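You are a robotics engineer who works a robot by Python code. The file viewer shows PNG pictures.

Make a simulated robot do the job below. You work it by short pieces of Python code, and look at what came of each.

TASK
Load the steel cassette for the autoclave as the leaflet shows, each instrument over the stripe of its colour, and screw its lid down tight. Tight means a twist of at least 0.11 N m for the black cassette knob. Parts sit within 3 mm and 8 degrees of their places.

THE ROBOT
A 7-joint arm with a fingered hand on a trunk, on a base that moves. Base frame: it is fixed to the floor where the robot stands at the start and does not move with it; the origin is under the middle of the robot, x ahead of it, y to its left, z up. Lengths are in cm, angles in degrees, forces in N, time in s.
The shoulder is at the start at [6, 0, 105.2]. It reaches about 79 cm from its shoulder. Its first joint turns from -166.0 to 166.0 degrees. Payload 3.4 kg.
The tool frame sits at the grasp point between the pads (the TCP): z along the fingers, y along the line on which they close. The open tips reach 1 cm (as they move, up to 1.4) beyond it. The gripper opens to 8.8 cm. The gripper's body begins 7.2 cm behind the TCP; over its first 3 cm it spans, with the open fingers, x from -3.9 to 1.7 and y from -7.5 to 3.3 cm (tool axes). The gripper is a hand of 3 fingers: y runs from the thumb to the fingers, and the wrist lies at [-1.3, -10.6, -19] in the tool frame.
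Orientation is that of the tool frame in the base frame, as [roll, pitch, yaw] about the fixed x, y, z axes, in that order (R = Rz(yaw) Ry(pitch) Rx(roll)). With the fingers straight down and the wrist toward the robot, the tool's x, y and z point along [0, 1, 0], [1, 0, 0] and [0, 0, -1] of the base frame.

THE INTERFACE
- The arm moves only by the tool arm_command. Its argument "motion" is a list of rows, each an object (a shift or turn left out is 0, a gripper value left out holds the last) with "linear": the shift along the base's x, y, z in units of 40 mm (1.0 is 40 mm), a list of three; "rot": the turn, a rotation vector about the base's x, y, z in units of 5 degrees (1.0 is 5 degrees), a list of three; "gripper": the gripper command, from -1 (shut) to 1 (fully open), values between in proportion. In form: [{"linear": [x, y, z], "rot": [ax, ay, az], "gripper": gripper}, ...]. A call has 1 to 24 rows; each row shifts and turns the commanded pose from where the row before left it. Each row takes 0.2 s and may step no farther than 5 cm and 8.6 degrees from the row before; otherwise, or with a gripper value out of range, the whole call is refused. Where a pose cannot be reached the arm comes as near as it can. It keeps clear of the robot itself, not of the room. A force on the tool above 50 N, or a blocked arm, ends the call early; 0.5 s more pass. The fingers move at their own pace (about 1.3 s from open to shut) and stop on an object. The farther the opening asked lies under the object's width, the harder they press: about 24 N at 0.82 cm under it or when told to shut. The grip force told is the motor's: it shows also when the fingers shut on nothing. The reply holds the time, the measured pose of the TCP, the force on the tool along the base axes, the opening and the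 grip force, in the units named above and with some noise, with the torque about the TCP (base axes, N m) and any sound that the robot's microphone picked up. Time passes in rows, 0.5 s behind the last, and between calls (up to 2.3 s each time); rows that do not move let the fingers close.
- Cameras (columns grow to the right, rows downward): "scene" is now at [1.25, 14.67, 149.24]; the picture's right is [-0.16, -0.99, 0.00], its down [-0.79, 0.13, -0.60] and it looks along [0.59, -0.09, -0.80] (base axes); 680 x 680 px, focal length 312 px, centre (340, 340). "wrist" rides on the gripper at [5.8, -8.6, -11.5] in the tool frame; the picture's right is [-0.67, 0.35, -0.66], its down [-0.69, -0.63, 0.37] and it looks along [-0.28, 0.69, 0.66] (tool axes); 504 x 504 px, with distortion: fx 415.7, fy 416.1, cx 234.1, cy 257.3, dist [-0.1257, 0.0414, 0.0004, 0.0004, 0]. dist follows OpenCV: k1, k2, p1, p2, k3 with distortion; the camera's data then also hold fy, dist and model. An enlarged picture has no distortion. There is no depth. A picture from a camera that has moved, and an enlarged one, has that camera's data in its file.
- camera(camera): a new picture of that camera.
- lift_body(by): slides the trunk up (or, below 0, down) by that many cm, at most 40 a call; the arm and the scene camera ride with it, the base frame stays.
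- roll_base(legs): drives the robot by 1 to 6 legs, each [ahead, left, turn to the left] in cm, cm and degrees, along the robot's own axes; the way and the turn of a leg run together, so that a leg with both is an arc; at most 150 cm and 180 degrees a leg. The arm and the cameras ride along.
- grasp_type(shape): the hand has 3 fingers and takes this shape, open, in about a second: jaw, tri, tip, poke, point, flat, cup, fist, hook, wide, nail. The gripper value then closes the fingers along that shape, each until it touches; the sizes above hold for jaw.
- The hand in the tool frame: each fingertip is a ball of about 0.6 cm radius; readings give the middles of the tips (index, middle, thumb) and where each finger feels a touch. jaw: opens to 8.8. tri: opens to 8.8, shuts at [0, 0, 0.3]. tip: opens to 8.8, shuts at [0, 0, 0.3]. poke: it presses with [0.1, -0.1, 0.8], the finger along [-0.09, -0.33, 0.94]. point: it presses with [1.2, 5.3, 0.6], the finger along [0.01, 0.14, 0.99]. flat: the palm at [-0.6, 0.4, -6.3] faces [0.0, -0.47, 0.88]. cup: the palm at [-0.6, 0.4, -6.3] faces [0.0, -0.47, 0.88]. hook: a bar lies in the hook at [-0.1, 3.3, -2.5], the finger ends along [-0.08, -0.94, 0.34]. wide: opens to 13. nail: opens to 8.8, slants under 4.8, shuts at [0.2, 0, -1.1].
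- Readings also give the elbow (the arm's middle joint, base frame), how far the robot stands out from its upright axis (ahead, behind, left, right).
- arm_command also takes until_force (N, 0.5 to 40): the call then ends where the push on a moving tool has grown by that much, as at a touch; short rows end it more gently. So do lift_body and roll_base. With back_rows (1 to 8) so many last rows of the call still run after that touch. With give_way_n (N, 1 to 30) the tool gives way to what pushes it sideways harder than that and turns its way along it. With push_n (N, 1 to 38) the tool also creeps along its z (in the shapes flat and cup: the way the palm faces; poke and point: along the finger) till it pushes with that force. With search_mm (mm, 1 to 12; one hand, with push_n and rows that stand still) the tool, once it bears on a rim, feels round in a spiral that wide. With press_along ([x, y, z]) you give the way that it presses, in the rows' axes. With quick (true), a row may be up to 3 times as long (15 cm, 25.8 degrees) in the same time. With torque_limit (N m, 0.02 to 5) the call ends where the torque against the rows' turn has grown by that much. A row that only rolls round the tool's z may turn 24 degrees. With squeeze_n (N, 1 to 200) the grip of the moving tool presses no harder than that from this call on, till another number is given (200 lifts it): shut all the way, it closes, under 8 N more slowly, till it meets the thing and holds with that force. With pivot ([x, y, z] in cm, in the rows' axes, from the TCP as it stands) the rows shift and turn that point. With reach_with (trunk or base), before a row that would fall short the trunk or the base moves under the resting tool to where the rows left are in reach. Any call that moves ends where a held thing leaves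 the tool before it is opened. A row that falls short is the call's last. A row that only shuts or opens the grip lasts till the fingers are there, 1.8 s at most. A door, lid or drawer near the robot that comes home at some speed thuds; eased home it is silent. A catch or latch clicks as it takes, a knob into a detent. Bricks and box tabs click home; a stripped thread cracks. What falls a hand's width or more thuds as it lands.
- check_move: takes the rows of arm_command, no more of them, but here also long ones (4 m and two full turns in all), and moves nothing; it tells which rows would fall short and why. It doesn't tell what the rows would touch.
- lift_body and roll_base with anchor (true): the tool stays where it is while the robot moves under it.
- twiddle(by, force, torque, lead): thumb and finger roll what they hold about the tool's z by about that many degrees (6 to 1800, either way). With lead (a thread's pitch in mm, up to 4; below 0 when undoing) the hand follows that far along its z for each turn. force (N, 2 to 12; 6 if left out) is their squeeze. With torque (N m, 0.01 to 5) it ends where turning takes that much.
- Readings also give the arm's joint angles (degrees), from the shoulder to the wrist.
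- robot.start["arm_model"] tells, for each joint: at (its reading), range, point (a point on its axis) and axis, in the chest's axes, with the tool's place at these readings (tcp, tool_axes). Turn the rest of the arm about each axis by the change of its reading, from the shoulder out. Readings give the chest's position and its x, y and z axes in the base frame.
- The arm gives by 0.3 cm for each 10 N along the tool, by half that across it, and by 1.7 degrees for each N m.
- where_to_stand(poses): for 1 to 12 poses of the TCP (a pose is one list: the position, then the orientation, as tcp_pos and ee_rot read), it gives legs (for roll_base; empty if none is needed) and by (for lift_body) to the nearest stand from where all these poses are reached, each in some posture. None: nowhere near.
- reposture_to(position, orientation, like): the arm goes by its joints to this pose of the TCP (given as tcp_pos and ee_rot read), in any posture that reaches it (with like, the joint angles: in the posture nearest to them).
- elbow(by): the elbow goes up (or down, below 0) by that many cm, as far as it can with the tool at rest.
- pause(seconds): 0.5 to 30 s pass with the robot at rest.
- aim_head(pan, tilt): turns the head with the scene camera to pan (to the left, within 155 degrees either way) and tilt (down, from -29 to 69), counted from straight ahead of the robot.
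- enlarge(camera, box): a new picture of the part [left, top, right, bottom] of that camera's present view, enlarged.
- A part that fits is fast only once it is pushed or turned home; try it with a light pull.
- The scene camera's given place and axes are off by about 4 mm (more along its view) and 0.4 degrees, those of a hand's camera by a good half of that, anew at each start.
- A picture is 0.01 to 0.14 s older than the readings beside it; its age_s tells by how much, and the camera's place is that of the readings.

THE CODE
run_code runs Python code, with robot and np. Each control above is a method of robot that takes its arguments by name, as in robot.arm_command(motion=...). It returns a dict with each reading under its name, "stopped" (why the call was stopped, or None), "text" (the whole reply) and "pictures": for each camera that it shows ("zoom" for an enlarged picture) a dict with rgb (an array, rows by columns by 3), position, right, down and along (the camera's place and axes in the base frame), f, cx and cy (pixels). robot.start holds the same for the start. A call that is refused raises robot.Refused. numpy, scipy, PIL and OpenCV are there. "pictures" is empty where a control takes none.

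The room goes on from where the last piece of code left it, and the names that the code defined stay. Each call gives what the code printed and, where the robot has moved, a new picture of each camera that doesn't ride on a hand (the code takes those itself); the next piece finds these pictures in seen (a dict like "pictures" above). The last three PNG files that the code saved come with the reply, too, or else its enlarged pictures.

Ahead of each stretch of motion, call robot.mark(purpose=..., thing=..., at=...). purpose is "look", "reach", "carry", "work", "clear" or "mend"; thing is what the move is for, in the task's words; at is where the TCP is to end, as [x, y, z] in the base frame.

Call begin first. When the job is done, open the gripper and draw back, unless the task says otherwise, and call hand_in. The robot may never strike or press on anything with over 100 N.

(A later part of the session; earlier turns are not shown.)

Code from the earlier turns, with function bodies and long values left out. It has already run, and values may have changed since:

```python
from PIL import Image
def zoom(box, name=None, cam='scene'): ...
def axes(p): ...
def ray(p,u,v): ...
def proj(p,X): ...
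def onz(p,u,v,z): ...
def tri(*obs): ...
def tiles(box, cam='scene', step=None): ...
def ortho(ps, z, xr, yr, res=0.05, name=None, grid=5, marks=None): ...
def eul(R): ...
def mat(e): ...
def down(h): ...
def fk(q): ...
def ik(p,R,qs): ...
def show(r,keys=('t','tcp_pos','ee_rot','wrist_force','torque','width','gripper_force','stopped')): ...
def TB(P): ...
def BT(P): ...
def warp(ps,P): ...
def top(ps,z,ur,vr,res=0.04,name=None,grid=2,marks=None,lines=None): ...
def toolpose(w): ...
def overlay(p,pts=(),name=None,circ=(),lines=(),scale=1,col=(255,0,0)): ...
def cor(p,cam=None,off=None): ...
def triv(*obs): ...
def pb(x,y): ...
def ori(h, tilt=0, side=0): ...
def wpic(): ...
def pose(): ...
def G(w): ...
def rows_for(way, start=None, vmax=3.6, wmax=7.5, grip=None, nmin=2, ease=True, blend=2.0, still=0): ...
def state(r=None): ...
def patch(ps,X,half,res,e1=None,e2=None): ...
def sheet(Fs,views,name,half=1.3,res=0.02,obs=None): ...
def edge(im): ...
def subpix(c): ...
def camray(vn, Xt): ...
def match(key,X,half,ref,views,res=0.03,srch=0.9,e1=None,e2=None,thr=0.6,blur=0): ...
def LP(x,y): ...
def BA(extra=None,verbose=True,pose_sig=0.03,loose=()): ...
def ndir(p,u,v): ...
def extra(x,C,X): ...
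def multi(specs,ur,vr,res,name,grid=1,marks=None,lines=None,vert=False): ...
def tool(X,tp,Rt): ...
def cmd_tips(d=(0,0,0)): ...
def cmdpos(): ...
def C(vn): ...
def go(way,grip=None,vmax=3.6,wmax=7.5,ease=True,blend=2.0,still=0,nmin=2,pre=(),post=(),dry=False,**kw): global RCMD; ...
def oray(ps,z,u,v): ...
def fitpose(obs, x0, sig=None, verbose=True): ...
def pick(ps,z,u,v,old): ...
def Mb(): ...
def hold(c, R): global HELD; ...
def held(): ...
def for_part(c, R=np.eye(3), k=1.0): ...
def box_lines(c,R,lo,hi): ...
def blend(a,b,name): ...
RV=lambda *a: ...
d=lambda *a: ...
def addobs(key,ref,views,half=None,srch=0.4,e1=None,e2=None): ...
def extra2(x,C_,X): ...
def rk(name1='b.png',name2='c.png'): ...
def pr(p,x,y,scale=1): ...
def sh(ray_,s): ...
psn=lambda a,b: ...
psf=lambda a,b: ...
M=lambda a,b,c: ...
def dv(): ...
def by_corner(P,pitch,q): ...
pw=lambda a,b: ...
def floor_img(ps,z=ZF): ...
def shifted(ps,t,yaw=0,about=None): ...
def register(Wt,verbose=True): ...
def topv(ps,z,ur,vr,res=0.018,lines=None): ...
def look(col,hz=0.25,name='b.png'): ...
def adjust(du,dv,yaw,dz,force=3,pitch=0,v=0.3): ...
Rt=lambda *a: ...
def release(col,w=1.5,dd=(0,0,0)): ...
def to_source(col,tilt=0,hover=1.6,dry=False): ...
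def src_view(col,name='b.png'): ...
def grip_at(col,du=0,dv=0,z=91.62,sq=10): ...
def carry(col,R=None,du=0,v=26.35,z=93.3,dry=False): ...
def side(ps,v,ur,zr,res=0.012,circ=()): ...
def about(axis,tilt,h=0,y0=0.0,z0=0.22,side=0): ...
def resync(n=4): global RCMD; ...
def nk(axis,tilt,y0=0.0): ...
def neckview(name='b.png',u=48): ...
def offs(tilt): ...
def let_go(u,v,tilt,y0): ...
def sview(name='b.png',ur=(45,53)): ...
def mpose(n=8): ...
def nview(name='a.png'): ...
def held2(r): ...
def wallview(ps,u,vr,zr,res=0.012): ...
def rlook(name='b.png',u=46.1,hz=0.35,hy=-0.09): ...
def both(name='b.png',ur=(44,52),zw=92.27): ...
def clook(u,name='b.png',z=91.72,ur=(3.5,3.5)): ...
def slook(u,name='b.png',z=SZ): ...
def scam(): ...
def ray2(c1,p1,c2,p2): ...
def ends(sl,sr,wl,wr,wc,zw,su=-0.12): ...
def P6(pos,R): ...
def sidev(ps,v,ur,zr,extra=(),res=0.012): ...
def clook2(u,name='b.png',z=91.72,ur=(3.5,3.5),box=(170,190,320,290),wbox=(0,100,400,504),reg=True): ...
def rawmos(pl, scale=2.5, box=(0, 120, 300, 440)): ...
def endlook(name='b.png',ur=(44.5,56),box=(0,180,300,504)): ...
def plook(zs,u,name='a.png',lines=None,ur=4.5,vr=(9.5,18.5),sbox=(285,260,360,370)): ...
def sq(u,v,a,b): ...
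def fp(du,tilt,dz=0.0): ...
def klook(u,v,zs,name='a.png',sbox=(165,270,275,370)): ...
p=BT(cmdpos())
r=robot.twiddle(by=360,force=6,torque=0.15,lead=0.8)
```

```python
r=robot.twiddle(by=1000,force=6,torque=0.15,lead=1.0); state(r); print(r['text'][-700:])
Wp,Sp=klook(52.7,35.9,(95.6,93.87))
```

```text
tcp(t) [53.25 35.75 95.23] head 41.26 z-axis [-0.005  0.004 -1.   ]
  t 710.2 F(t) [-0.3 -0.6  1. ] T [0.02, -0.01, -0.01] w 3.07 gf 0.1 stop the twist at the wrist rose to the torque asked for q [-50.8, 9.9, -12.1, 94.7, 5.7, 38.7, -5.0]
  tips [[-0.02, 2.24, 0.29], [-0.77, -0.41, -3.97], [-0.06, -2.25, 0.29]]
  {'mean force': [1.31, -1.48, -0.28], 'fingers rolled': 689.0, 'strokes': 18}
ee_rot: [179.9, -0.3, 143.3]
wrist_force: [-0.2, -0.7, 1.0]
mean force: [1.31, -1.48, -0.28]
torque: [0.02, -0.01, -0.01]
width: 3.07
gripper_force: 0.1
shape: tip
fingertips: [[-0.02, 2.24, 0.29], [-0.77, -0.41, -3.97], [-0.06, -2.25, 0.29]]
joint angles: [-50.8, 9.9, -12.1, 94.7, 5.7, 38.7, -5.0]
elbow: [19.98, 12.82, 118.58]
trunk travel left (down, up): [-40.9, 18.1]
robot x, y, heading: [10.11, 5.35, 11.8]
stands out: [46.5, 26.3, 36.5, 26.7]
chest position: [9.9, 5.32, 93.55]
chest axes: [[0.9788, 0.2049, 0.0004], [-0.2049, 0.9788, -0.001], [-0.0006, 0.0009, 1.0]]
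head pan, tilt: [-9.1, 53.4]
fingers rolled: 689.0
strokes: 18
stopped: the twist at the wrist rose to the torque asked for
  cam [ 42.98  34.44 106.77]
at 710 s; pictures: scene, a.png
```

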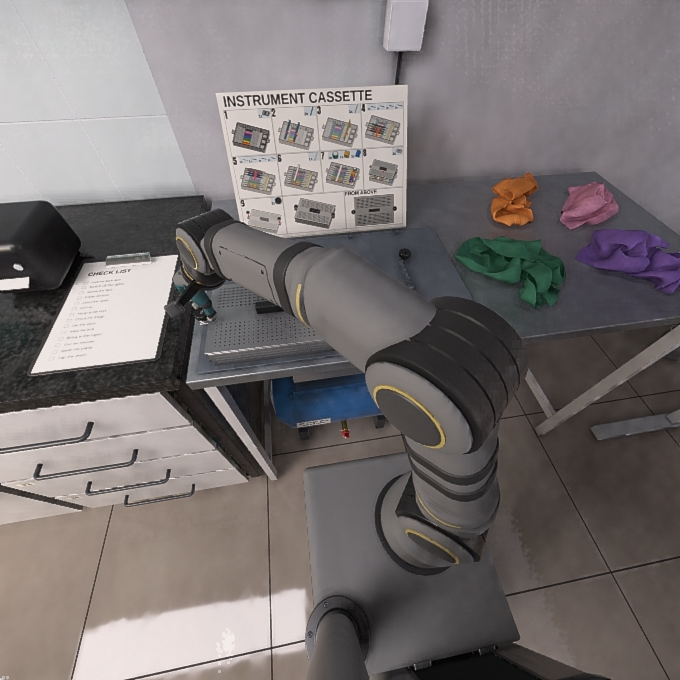

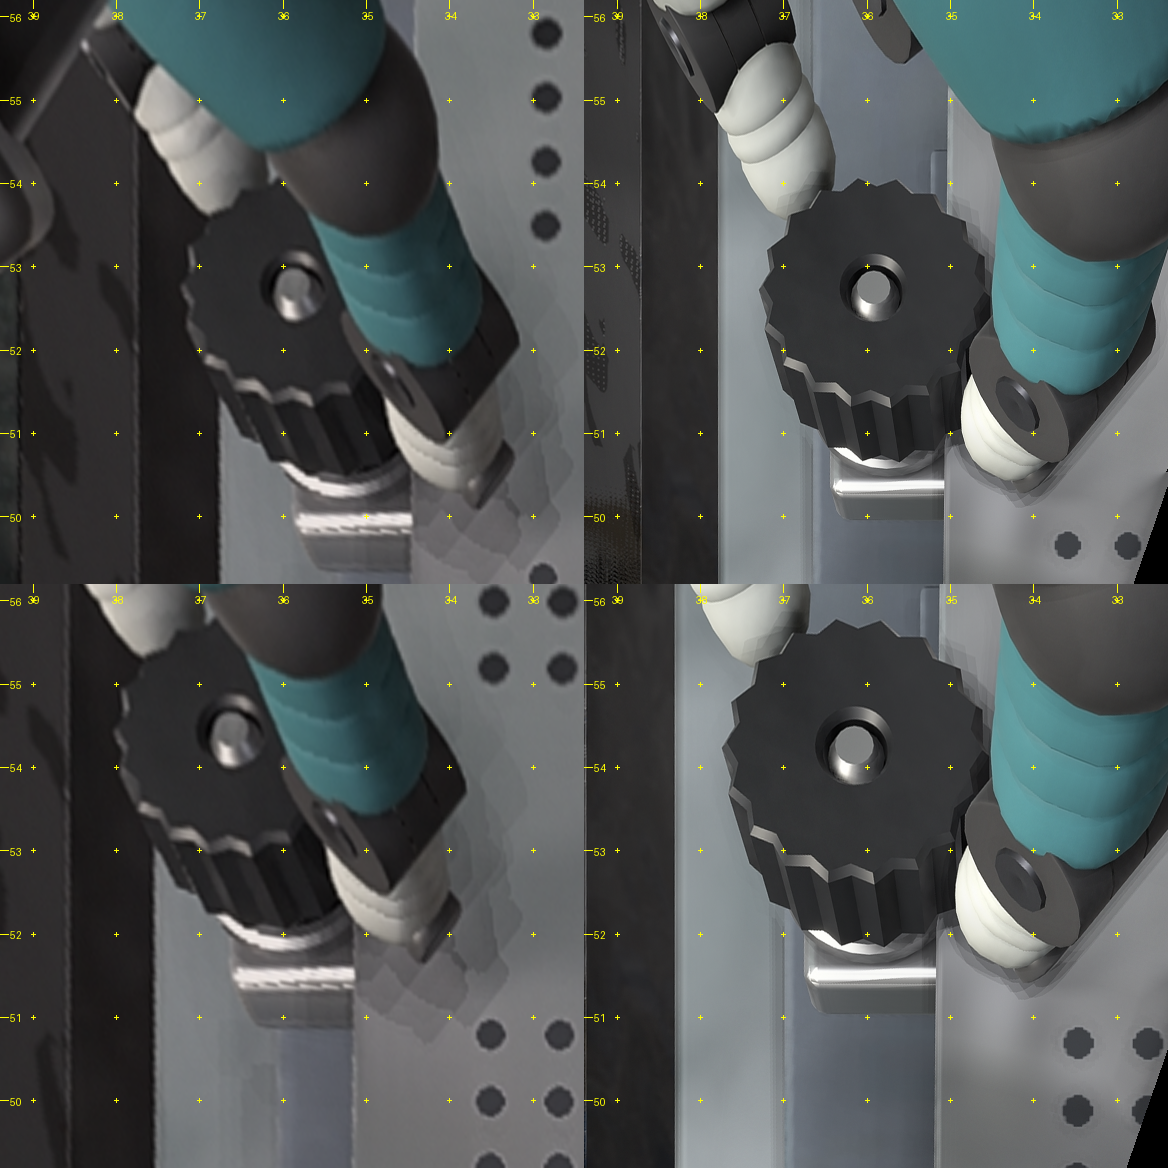

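```python
resync()
r=robot.arm_command(motion=[{'linear':d(-0.33,0.15,0.03)},{},{'gripper':-1},{},{}],squeeze_n=24); state(r)
T0=np.array(r['torque'])
rows=[{'rot':[0,0,-0.4]} for _ in range(16)]
r=robot.arm_command(motion=rows,torque_limit=0.17); state(r); print(r['text'][-300:])
Ts=[r['torque']]
for i in range(3):
    q=robot.pause(seconds=0.5); Ts.append(q['torque'])
print(np.array(Ts),np.mean(Ts,0))
Wp,Sp=klook(52.7,35.9,(95.45,))
```

```text
tcp(t) [53.1  35.89 95.37] head 41.30 z-axis [-0.004  0.003 -1.   ]
  t 712.1 F(t) [ 0.1 -1.5 -0.2] T [0.02, 0.0, -0.05] w 1.83 gf 24.3 stop None q [-51.2, 9.6, -12.0, 95.0, 5.2, 38.7, -4.3]
  tips [[0.15, 1.46, 0.27], [-0.65, -0.3, -4.51], [0.06, -1.65, 0.19]]
  {'mean force': [0.06, -0.31, 0.02], 'touch': [[0.04, 1.24, 0.34], None, [0.02, -1.27, 0.25]], "joints allow a turn about the tool's z of": [110.0, -100.0]}
tcp(t) [53.04 35.9  95.28] head 24.84 z-axis [ 0.003  0.005 -1.   ]
  t 714.7 F(t) [-0.8  1.4  1.1] T [0.02, 0.0, 0.23] w 1.78 gf 24.5 stop stopped in row 9: the torque grew by the amount asked; the commanded pose is now the measured one q [-59.3, 9.9, -15.9, 95.0, -13.5, 40.6, 27.2]
  tips [[0.21, 1.38, 0.39], [-0.71, -0.27, -4.96], [-0.32, -1.58, 0.12]]
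  {'touch': [[0.1, 1.36, 0.19], None, [-0.28, -1.31, 0.2]], "joints allow a turn about the tool's z of": [90.0, -120.0], 'stopped in row 9': 'the torque grew by the amount asked; the commanded pose is now the measured one'}
.34, 11.8]
stands out: [46.3, 26.3, 36.3, 26.7]
chest position: [9.88, 5.31, 93.55]
chest axes: [[0.9788, 0.2049, 0.0006], [-0.2049, 0.9788, -0.001], [-0.0008, 0.0008, 1.0]]
head pan, tilt: [-9.1, 53.4]
stopped in row 9: the torque grew by the amount asked; the commanded pose is now the measured one
[[ 0.02  0.    0.23]
 [ 0.03 -0.01  0.35]
 [ 0.01  0.02  0.33]
 [-0.02  0.02  0.38]] [0.01  0.007 0.323]
  cam [ 42.74  37.52 106.71]
at 716 s; pictures: scene, a.png
```

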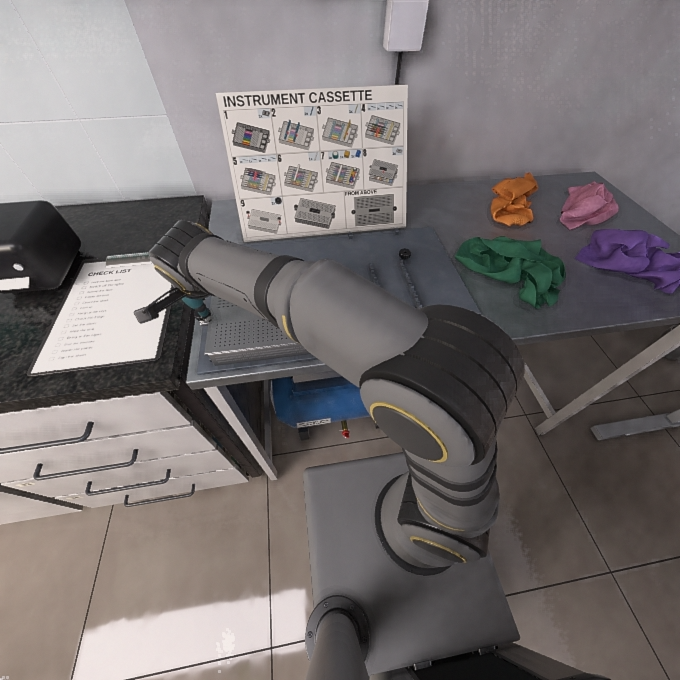

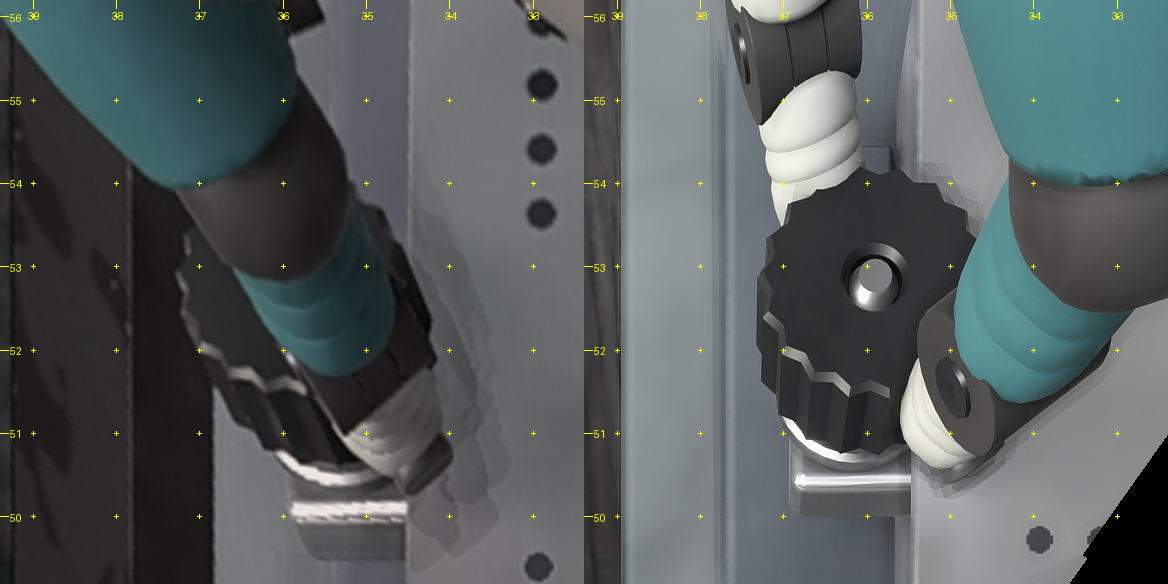

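```python
print([k for k in q if 'sound' in k.lower()], 'crack' in (q['text']+r['text']).lower())
robot.mark(purpose='clear',thing='black knob',at=[float(x) for x in TB([53.5,34,99])])
r=robot.arm_command(motion=[{'gripper':G(3.4)},{'linear':d(0,0,0.5),'gripper':G(3.9)},{'linear':d(0,0,1.5)}]); state(r); resync()
robot.mark(purpose='reach',thing='second black knob',at=[float(x) for x in TB([68.75,-7.3,91.35])])
way=[((54.5,32,99.3),None),((67,-4,98),ori(0,0)),((68.8,-7.25,95.8),None),((68.8,-7.25,93.7),None)]
r=go(way,still=2); print(BT(r['elbow']))
Wt=tiles([0,100,400,504],'wrist'); Wp=cor(Wt); print('cam',BT(Wp[0]['position']).round(2))
Image.fromarray(np.hstack([topv(Wp,91.52,(64.5,73.5),(-12,-3),0.016)])).save('a.png')
Sl=cor(tiles([180,240,370,370])); Image.fromarray(topv(Sl,93.87,(42,63),(6,40),0.026)).save('b.png')
```

```text
[] False
tcp(t) [53.05 35.98 97.31] head 24.51 z-axis [ 0.001  0.007 -1.   ]
  t 718.2 F(t) [-0.8 -0.3  0.3] T [-0.02, -0.02, 0.0] w 3.83 gf 0.0 stop None q [-59.3, 9.2, -15.6, 92.0, -13.3, 44.4, 26.7]
  tips [[-0.03, 2.43, 0.28], [-0.75, -0.26, -3.99], [-0.02, -2.57, 0.2]]
  {"joints allow a turn about the tool's z of": [90.0, -110.0]}
tcp(t) [68.83 -7.42 93.72] head 0.08 z-axis [-0.002  0.    -1.   ]
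  t 722.0 F(t) [ 0.1 -0.   0.6] T [0.0, 0.02, 0.0] w 3.83 gf 0.1 stop None q [-11.7, 23.5, -35.5, 83.7, 34.7, 44.8, -35.5]
  tips [[-0.03, 2.43, 0.28], [-0.75, -0.26, -3.99], [-0.02, -2.57, 0.2]]
  {'mean force': [-0.04, -0.18, -0.36], "joints allow a turn about the tool's z of": [100.0, -70.0]}
  cmd [68.82 -7.23 93.76]
[ 29.763   3.483 116.4  ]
cam [ 60.24  -1.59 105.24]
at 722 s; pictures: scene, a.png, b.png
```

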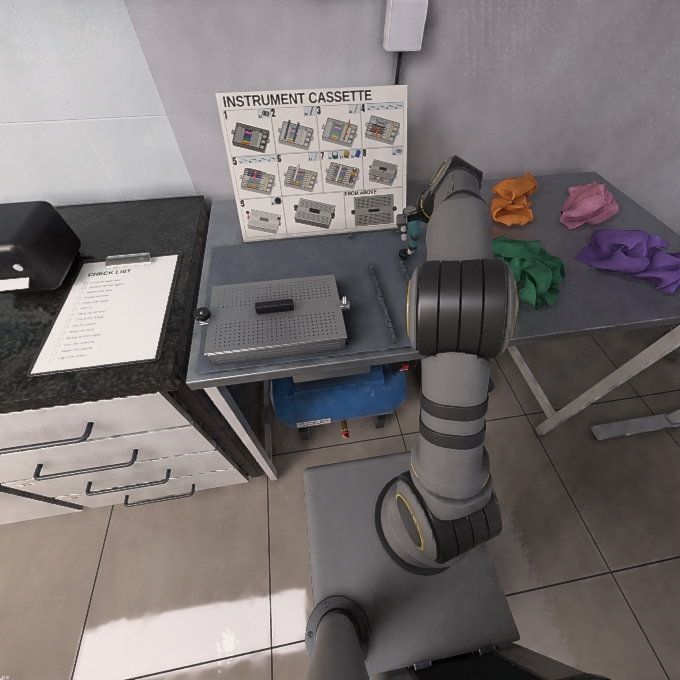

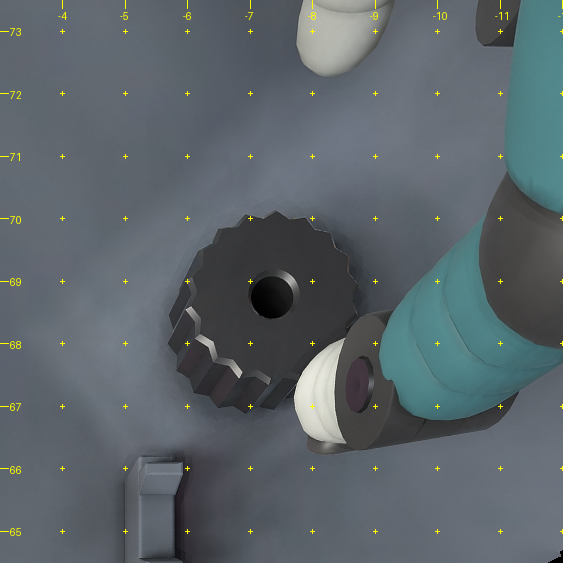

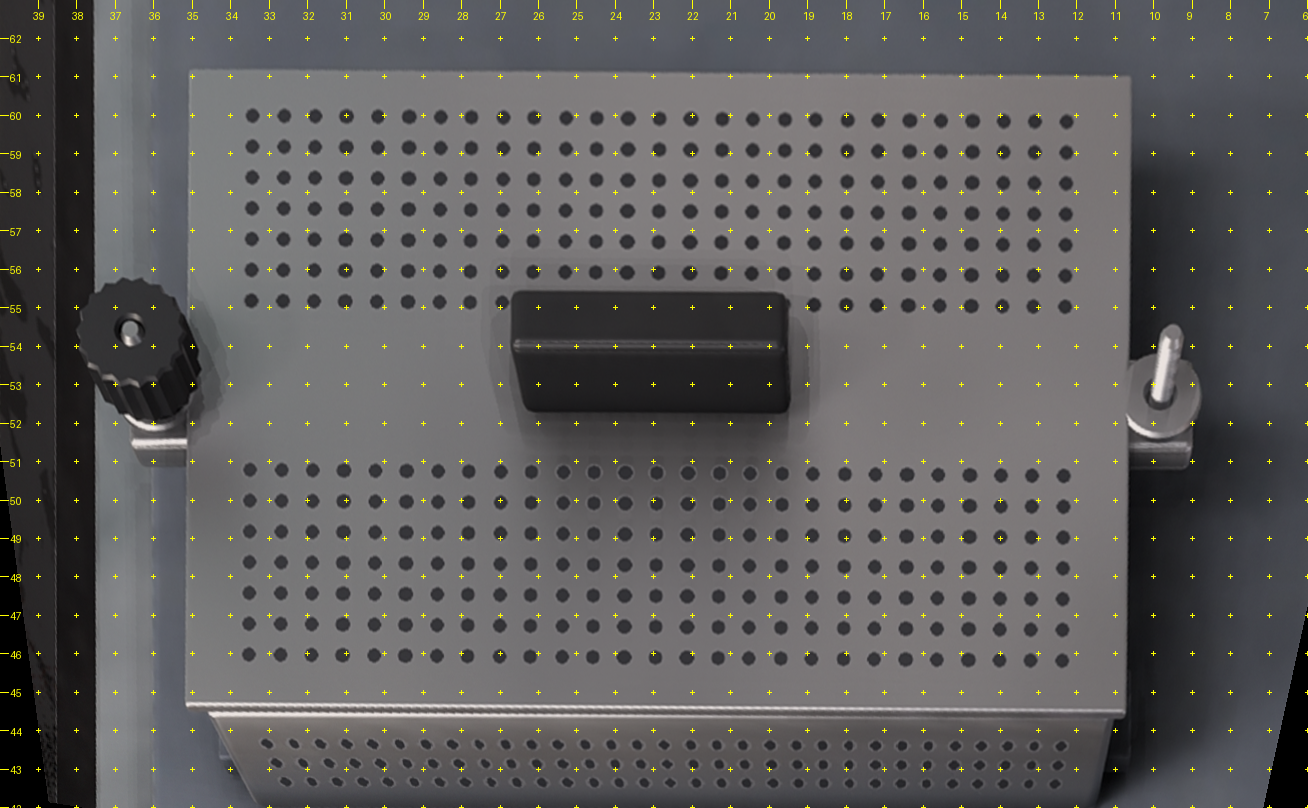

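```python
p=BT(cmdpos()); pg=p+[-0.08,0.04,-2.36]
r=go([(p+[-0.08,0.04,-0.7],None),(pg,None)],vmax=0.7,blend=0.2,still=1,until_force=3)
ok=False
if not r['stopped']:
    r=robot.arm_command(motion=[{'gripper':-1},{},{}],squeeze_n=8); state(r)
    ok=held2(r) and r['gripper_force']>5
print(ok)
if ok:
    robot.mark(purpose='carry',thing='second black knob',at=[float(x) for x in TB([52.75,9.85,95.6])])
    p=BT(cmdpos())
    way=[(p+[0,0,2.5],None),((66.5,-5,98),None),((54,8.7,98.9),None),((52.85,9.9,98.5),None),((52.85,9.9,97.5),None)]
    r=go(way,still=2); print(BT(r['elbow']))
    Wp,Sp=klook(52.7,9.8,(BT(pose()[0])[2]+0.17,93.87),sbox=(300,250,400,340))
```

```text
tcp(t) [68.76 -7.4  91.4 ] head 0.08 z-axis [ 0.  0. -1.]
  t 723.7 F(t) [ 0.3  0.3 -0.1] T [0.0, 0.0, 0.01] w 3.83 gf 0.0 stop None q [-11.1, 24.0, -34.0, 87.1, 36.4, 41.0, -37.8]
  tips [[-0.03, 2.43, 0.28], [-0.75, -0.26, -3.99], [-0.02, -2.57, 0.2]]
  {"joints allow a turn about the tool's z of": [110.0, -70.0]}
  cmd [68.74 -7.19 91.4 ]
tcp(t) [68.76 -7.4  91.41] head 0.09 z-axis [ 0.  0. -1.]
  t 725.3 F(t) [-1.   0.8 -0.1] T [0.01, 0.02, -0.04] w 2.29 gf 8.2 stop None q [-11.1, 24.0, -34.0, 87.1, 36.4, 41.1, -37.8]
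  tips [[0.16, 1.59, 0.31], [-0.65, -0.27, -4.62], [0.01, -1.84, 0.25]]
  {'mean force': [0.1, 0.06, 0.04], 'touch': [[0.06, 1.22, 0.28], None, [-0.1, -1.4, 0.22]], "joints allow a turn about the tool's z of": [110.0, -70.0]}
True
tcp(t) [53.07  9.86 97.4 ] head 0.02 z-axis [-0. -0. -1.]
  t 729.2 F(t) [-0.5 -0.2  0.9] T [-0.03, -0.03, -0.04] w 2.2 gf 8.0 stop None q [-31.5, -18.7, -15.6, 119.5, -20.1, 43.9, 25.0]
  tips [[-0.01, 1.61, 0.29], [-0.71, -0.2, -4.94], [0.11, -1.83, 0.3]]
  {'mean force': [0.22, -0.19, 0.05], 'touch': [[0.12, 1.27, 0.27], None, [-0.01, -1.38, 0.32]], "joints allow a turn about the tool's z of": [130.0, -150.0]}
  cmd [52.88  9.94 97.42]
[ 12.704  -0.749 119.4  ]
  cam [ 44.48  15.71 108.9 ]
at 730 s; pictures: scene, a.png
```

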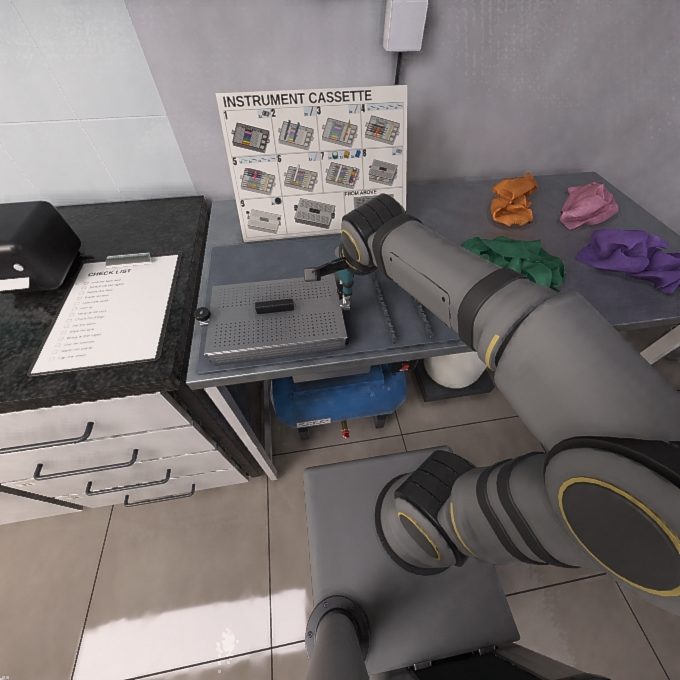

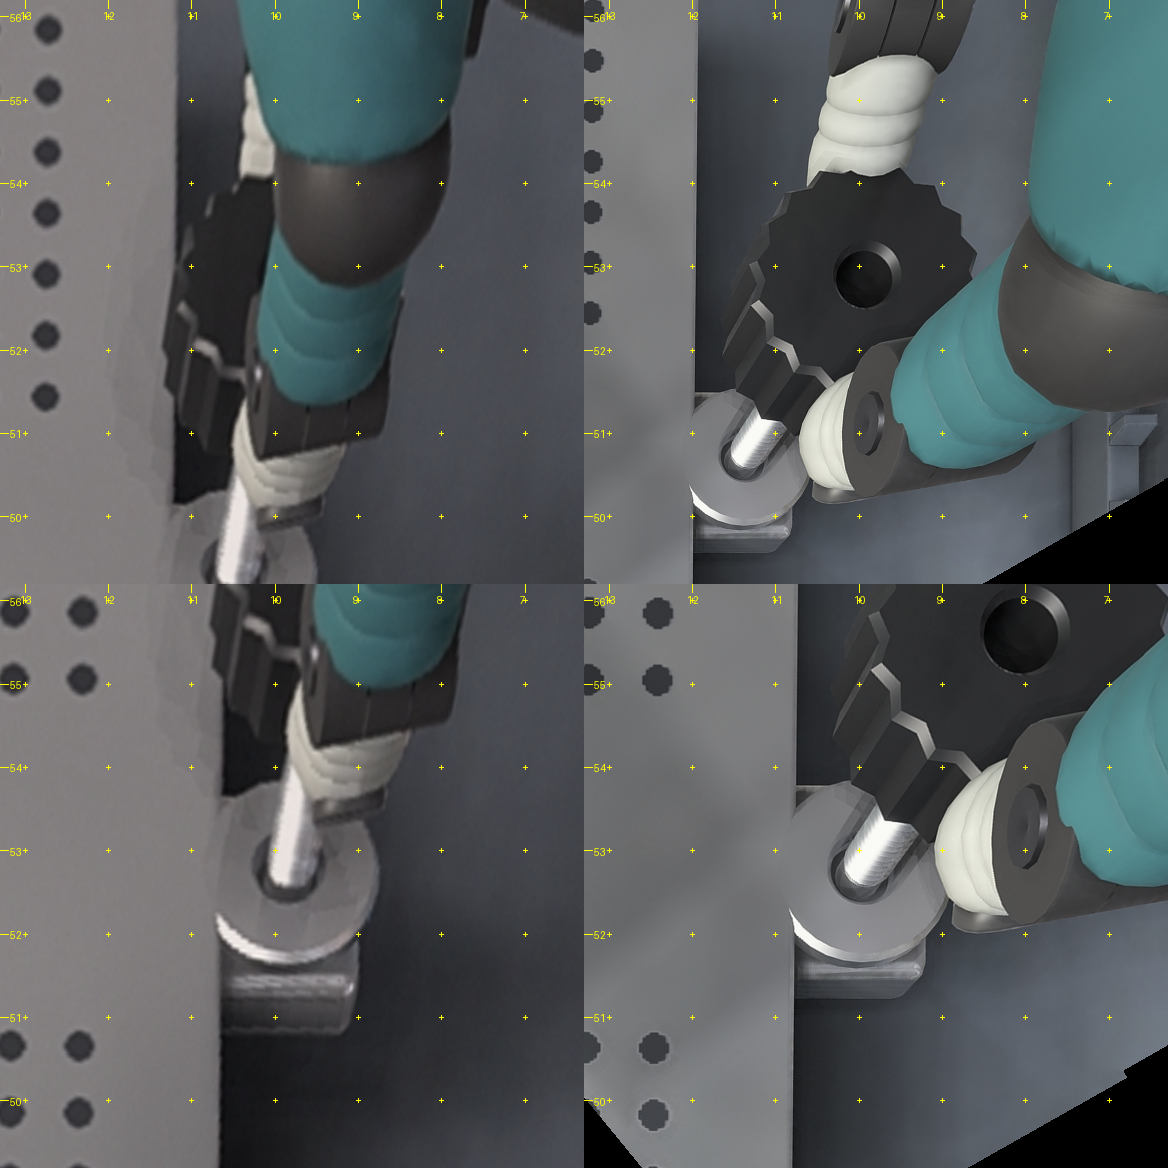

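```python
p=BT(cmdpos())
r=go([(p+[-0.03,0.07,-0.2],None),(p+[-0.03,0.07,-1.95],None)],vmax=0.18,ease=False,blend=0.03,until_force=3.5)
if r['stopped']: resync()
Wp,Sp=klook(52.7,9.8,(BT(pose()[0])[2]+0.12,93.87),sbox=(300,250,400,340))
```

```text
tcp(t) [52.99  9.98 96.03] head 0.09 z-axis [ 0.001  0.001 -1.   ]
  t 732.1 F(t) [ 1.3 -1.7 -0.8] T [0.01, 0.0, 0.02] w 2.13 gf 7.7 stop stopped in row 10: the force on the tool changed by as much as was asked; the commanded pose now lies on the row's line, as far along as the tool got q [-30.9, -18.4, -14.9, 122.1, -20.9, 41.3, 26.5]
  tips [[-0.01, 1.61, 0.29], [-0.71, -0.2, -4.94], [0.02, -1.78, 0.13]]
  {'touch': [[0.14, 1.31, 0.26], None, [-0.15, -1.33, 0.19]], "joints allow a turn about the tool's z of": [130.0, -150.0], 'stopped in row 10': "the force on the tool changed by as much as was asked; the commanded pose now lies on the row's line, as far along as the tool got"}
  cmd [52.83 10.01 96.14]
  cam [ 44.38  15.81 107.53]
at 732 s; pictures: scene, a.png
```

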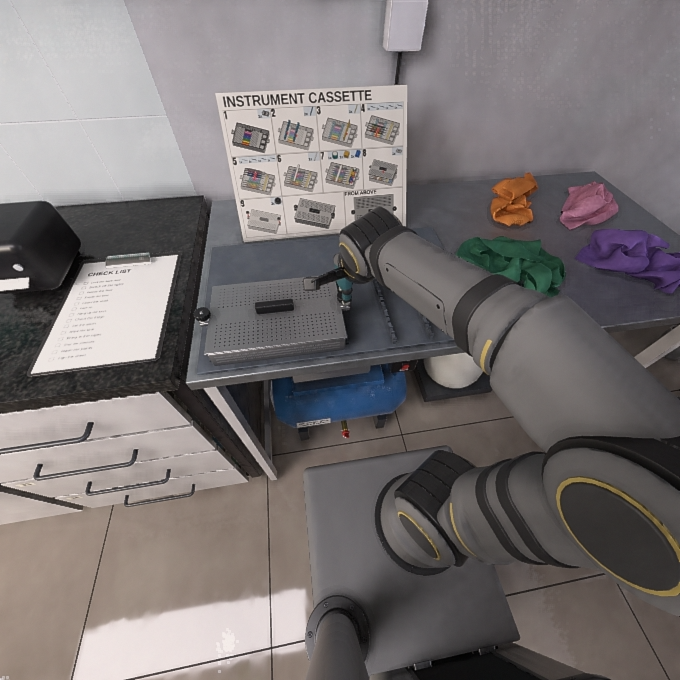

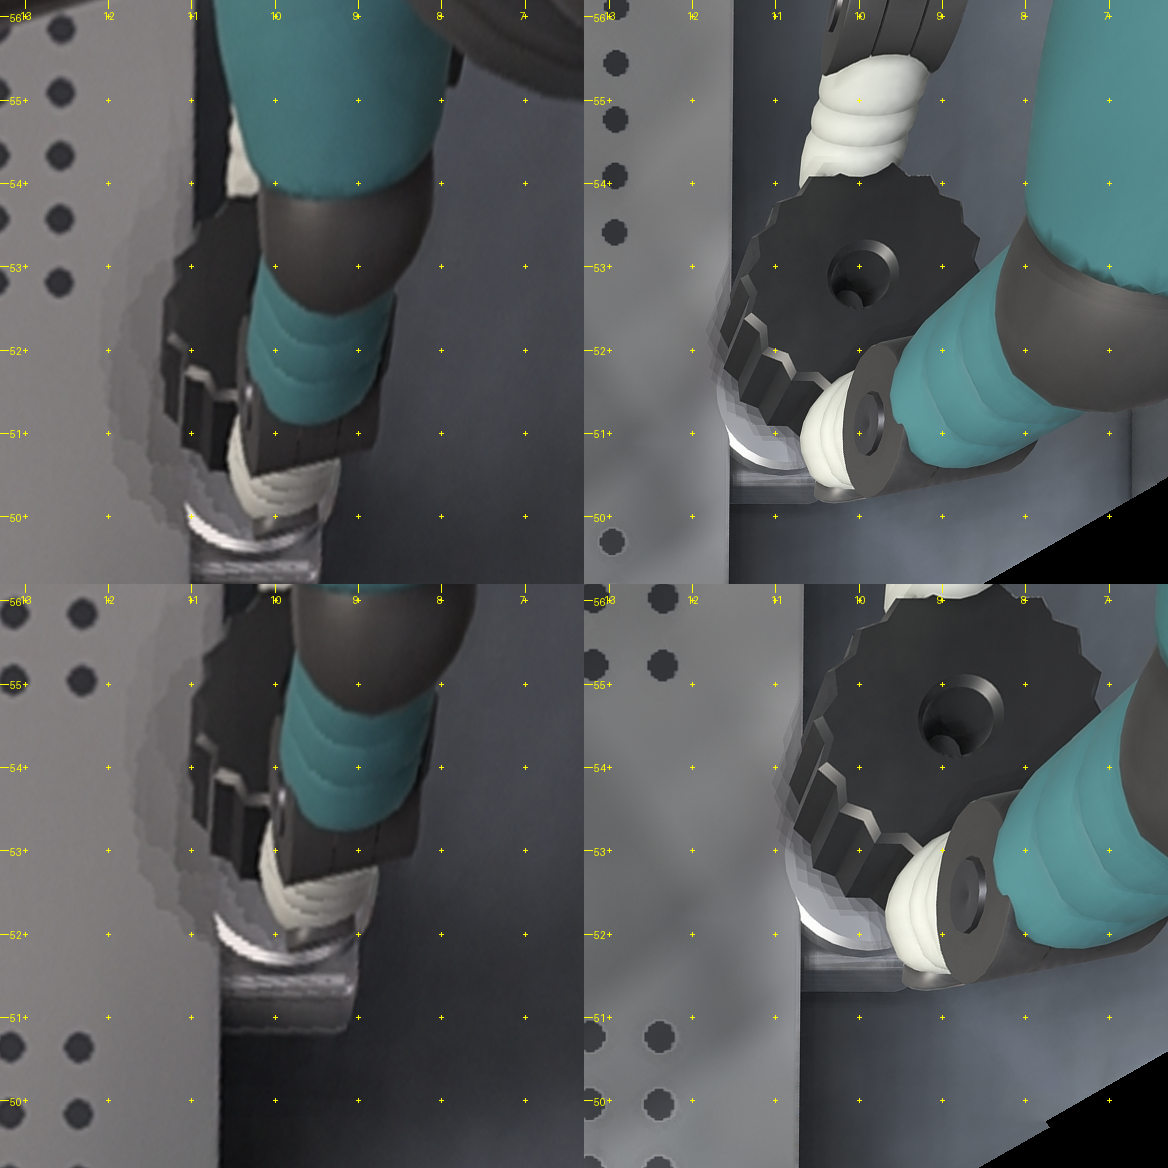

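```python
robot.mark(purpose='work',thing='second black knob',at=[float(x) for x in TB([52.85,9.9,95.3])])
r=robot.arm_command(motion=[{'linear':d(0.06,-0.1,0)},{'linear':d(0,0,-0.15)},{'linear':d(0,0,-0.15)},{},{},{}],push_n=3); state(r); print(BT(cmdpos()))
Wp,Sp=klook(52.7,9.8,(BT(pose()[0])[2]+0.2,93.87),sbox=(300,250,400,340))
```

```text
tcp(t) [52.87  9.82 95.6 ] head 0.00 z-axis [ 0.001  0.001 -1.   ]
  t 733.5 F(t) [ 2.3 -2.   2.8] T [-0.01, 0.02, 0.01] w 2.13 gf 8.1 stop None q [-30.6, -18.2, -15.0, 122.8, -21.0, 40.2, 26.6]
  tips [[0.08, 1.6, 0.32], [-0.71, -0.2, -4.94], [0.0, -1.66, 0.17]]
  {'mean force': [2.26, -1.46, 4.02], 'touch': [[0.07, 1.29, 0.37], None, [-0.14, -1.32, 0.22]], "joints allow a turn about the tool's z of": [130.0, -160.0]}
[52.915  9.931 95.47 ]
  cam [ 44.26  15.65 107.1 ]
at 734 s; pictures: scene, a.png
```

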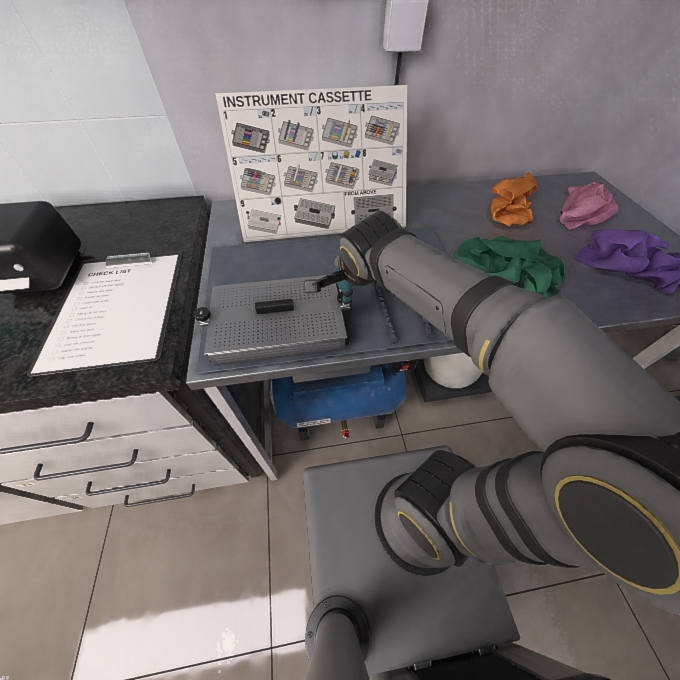

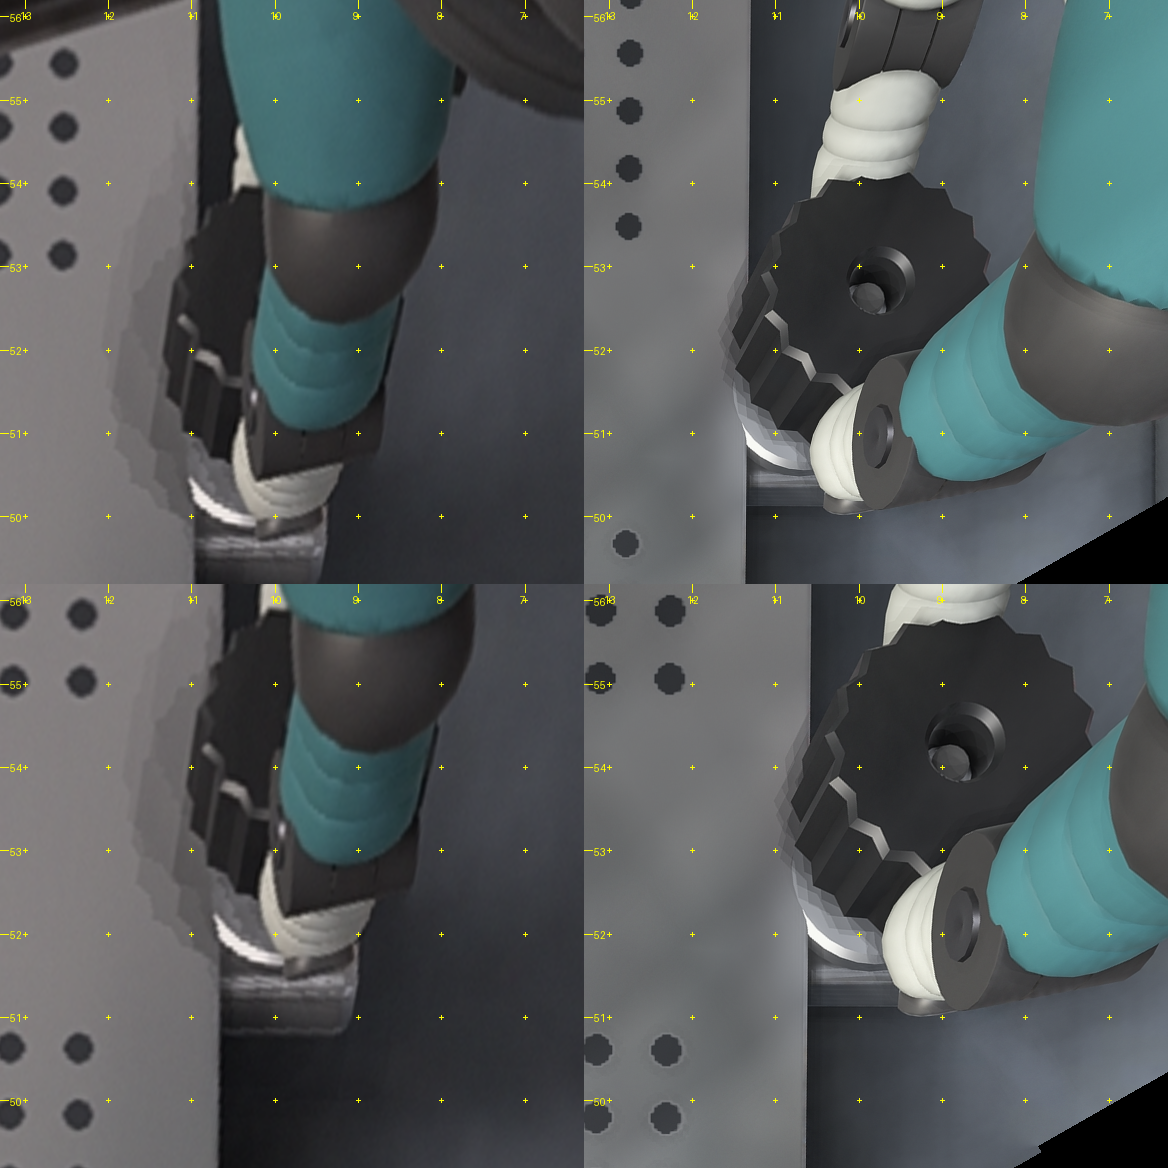

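```python
r=robot.twiddle(by=1300,force=6,torque=0.18,lead=1.0); state(r); print(r['text'][-250:])
Wp,Sp=klook(52.7,9.8,(95.45,93.87),sbox=(300,250,400,340))
```

```text
tcp(t) [54.19  9.34 95.32] head -108.64 z-axis [ 0.009 -0.003 -1.   ]
  t 793.2 F(t) [ 2.9 -2.4  0. ] T [0.01, -0.02, 0.0] w 0.66 gf 8.9 stop the grip shut on nothing q [-21.9, 19.3, 1.9, 82.1, -28.2, 103.5, 131.9]
  tips [[0.22, 0.2, 0.1], [-0.66, -0.19, -4.97], [0.16, -0.4, 0.03]]
  {'mean force': [4.06, -1.89, -0.13], 'touch': [[0.05, 0.05, 0.11], None, None], 'fingers rolled': 1010.0, 'strokes': 24}
 out: [54.2, 26.3, 27.9, 26.7]
chest position: [9.88, 5.18, 93.47]
chest axes: [[0.9788, 0.205, -0.0001], [-0.205, 0.9788, -0.0006], [0.0, 0.0006, 1.0]]
head pan, tilt: [-9.1, 53.4]
fingers rolled: 1010.0
strokes: 24
stopped: the grip shut on nothing
  cam [ 62.37  15.65 106.87]
at 793 s; pictures: scene, a.png
```

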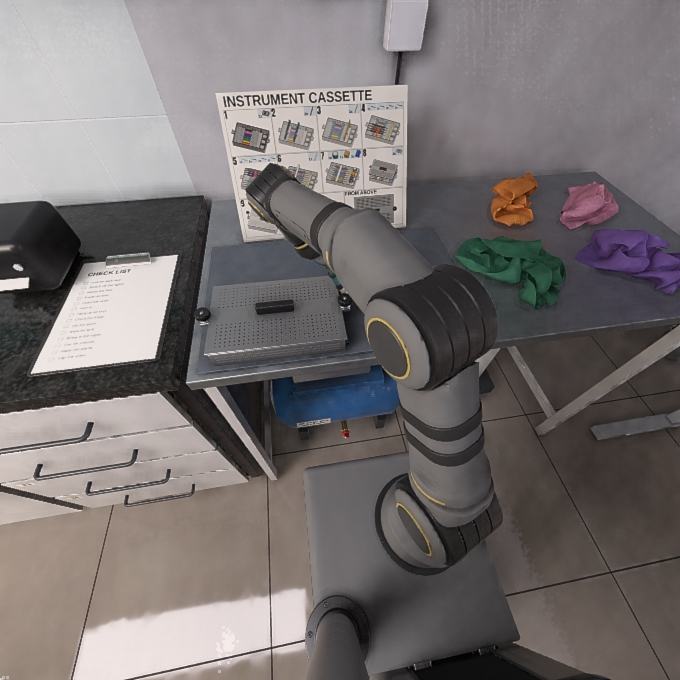

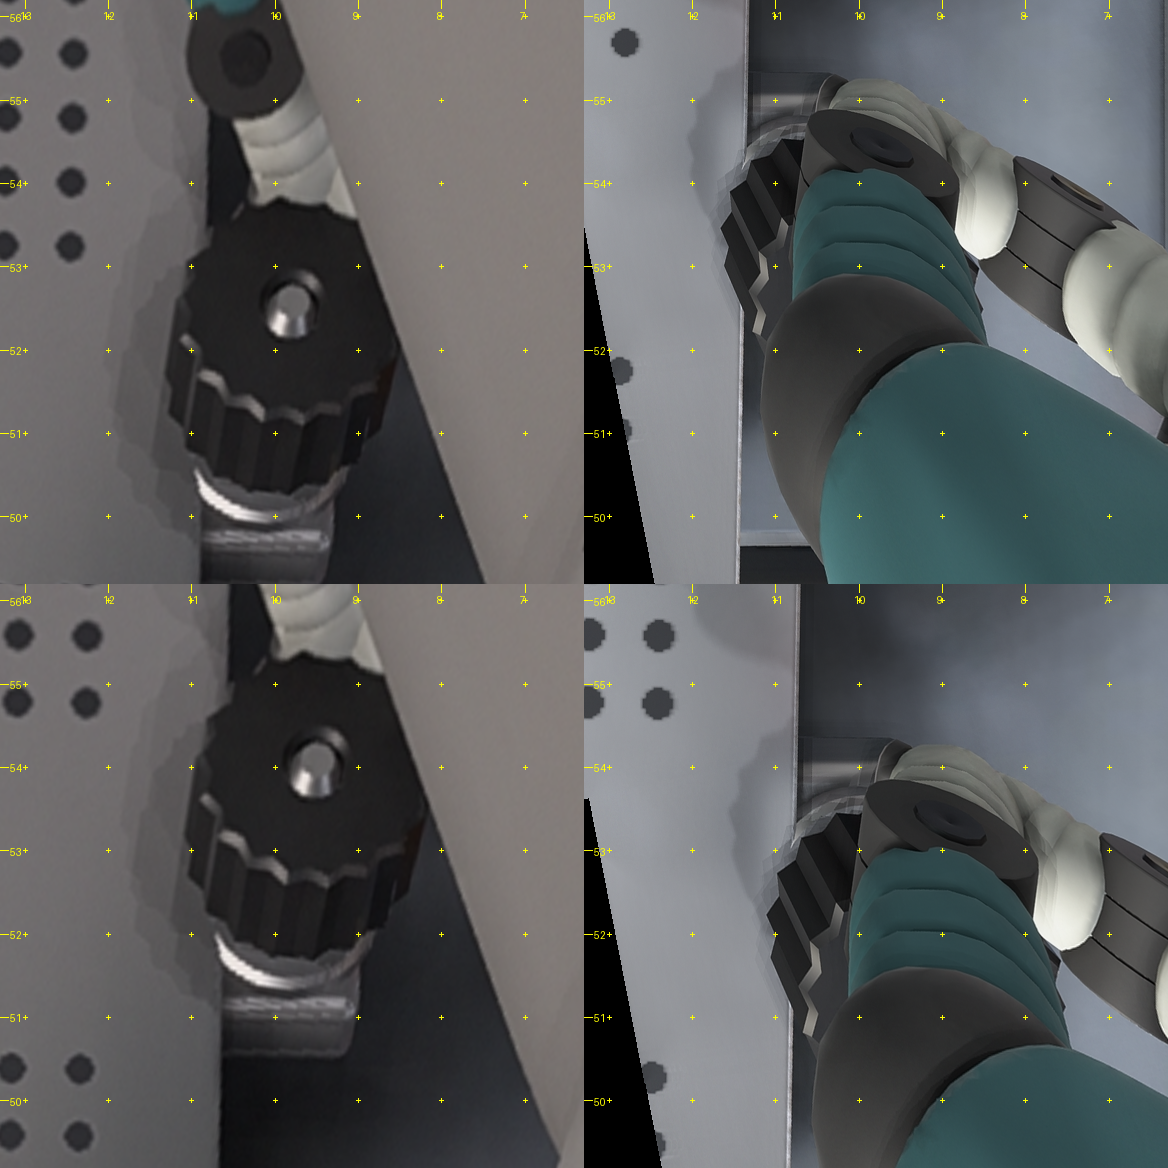

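```python
robot.mark(purpose='mend',thing='second black knob',at=[float(x) for x in TB([52.6,9.8,95.35])])
resync(); p=BT(cmdpos()); print(p)
way=[(p+[0.45,-0.2,0.1],None),(p+[0.45,-0.2,1.9],None),((52.6,9.85,97.5),ori(-25,0))]
go(way,dry=True,vmax=0.8,blend=0.2)
r=go(way,vmax=0.8,wmax=8,blend=0.2,ease=False,still=2,grip=lambda s:3.8 if s>0.3 else None); print(BT(r['elbow']))
Wp,Sp=klook(52.7,9.8,(95.45,93.87),sbox=(300,250,400,340))
Sl=cor(tiles([180,240,370,370])); Image.fromarray(topv(Sl,93.87,(42,63),(6,40),0.026)).save('b.png')
```

```text
[54.045  9.396 95.361]
17 every row is in reach
fingertips at the last pose, as now bent (base frame): [[49.6, 20.8, 97.4], [49.0, 20.0, 102.5], [49.0, 20.9, 97.5]]
tcp(t) [54.46  9.1  95.95] head -108.52 z-axis [ 0.01  -0.003 -1.   ]
  t 794.3 F(t) [-0.4  0.1  0.8] T [-0.01, -0.03, -0.03] w 0.01 gf 6.0 stop stopped in row 4: the held thing left the tool; the commanded pose is now the measured one q [-21.8, 19.9, 1.6, 80.0, -28.5, 104.6, 130.7]
  tips [[0.11, 0.31, 0.34], [-0.82, -0.27, -3.93], [0.07, -0.51, 0.36]]
  {"joints allow a turn about the tool's z of": [20.0, -250.0], 'stopped in row 4': 'the held thing left the tool; the commanded pose is now the measured one'}
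  cmd [54.53  9.25 96.06]
[ 28.012   7.497 117.11 ]
  cam [ 62.62  15.43 107.51]
at 794 s; pictures: scene, a.png, b.png
```

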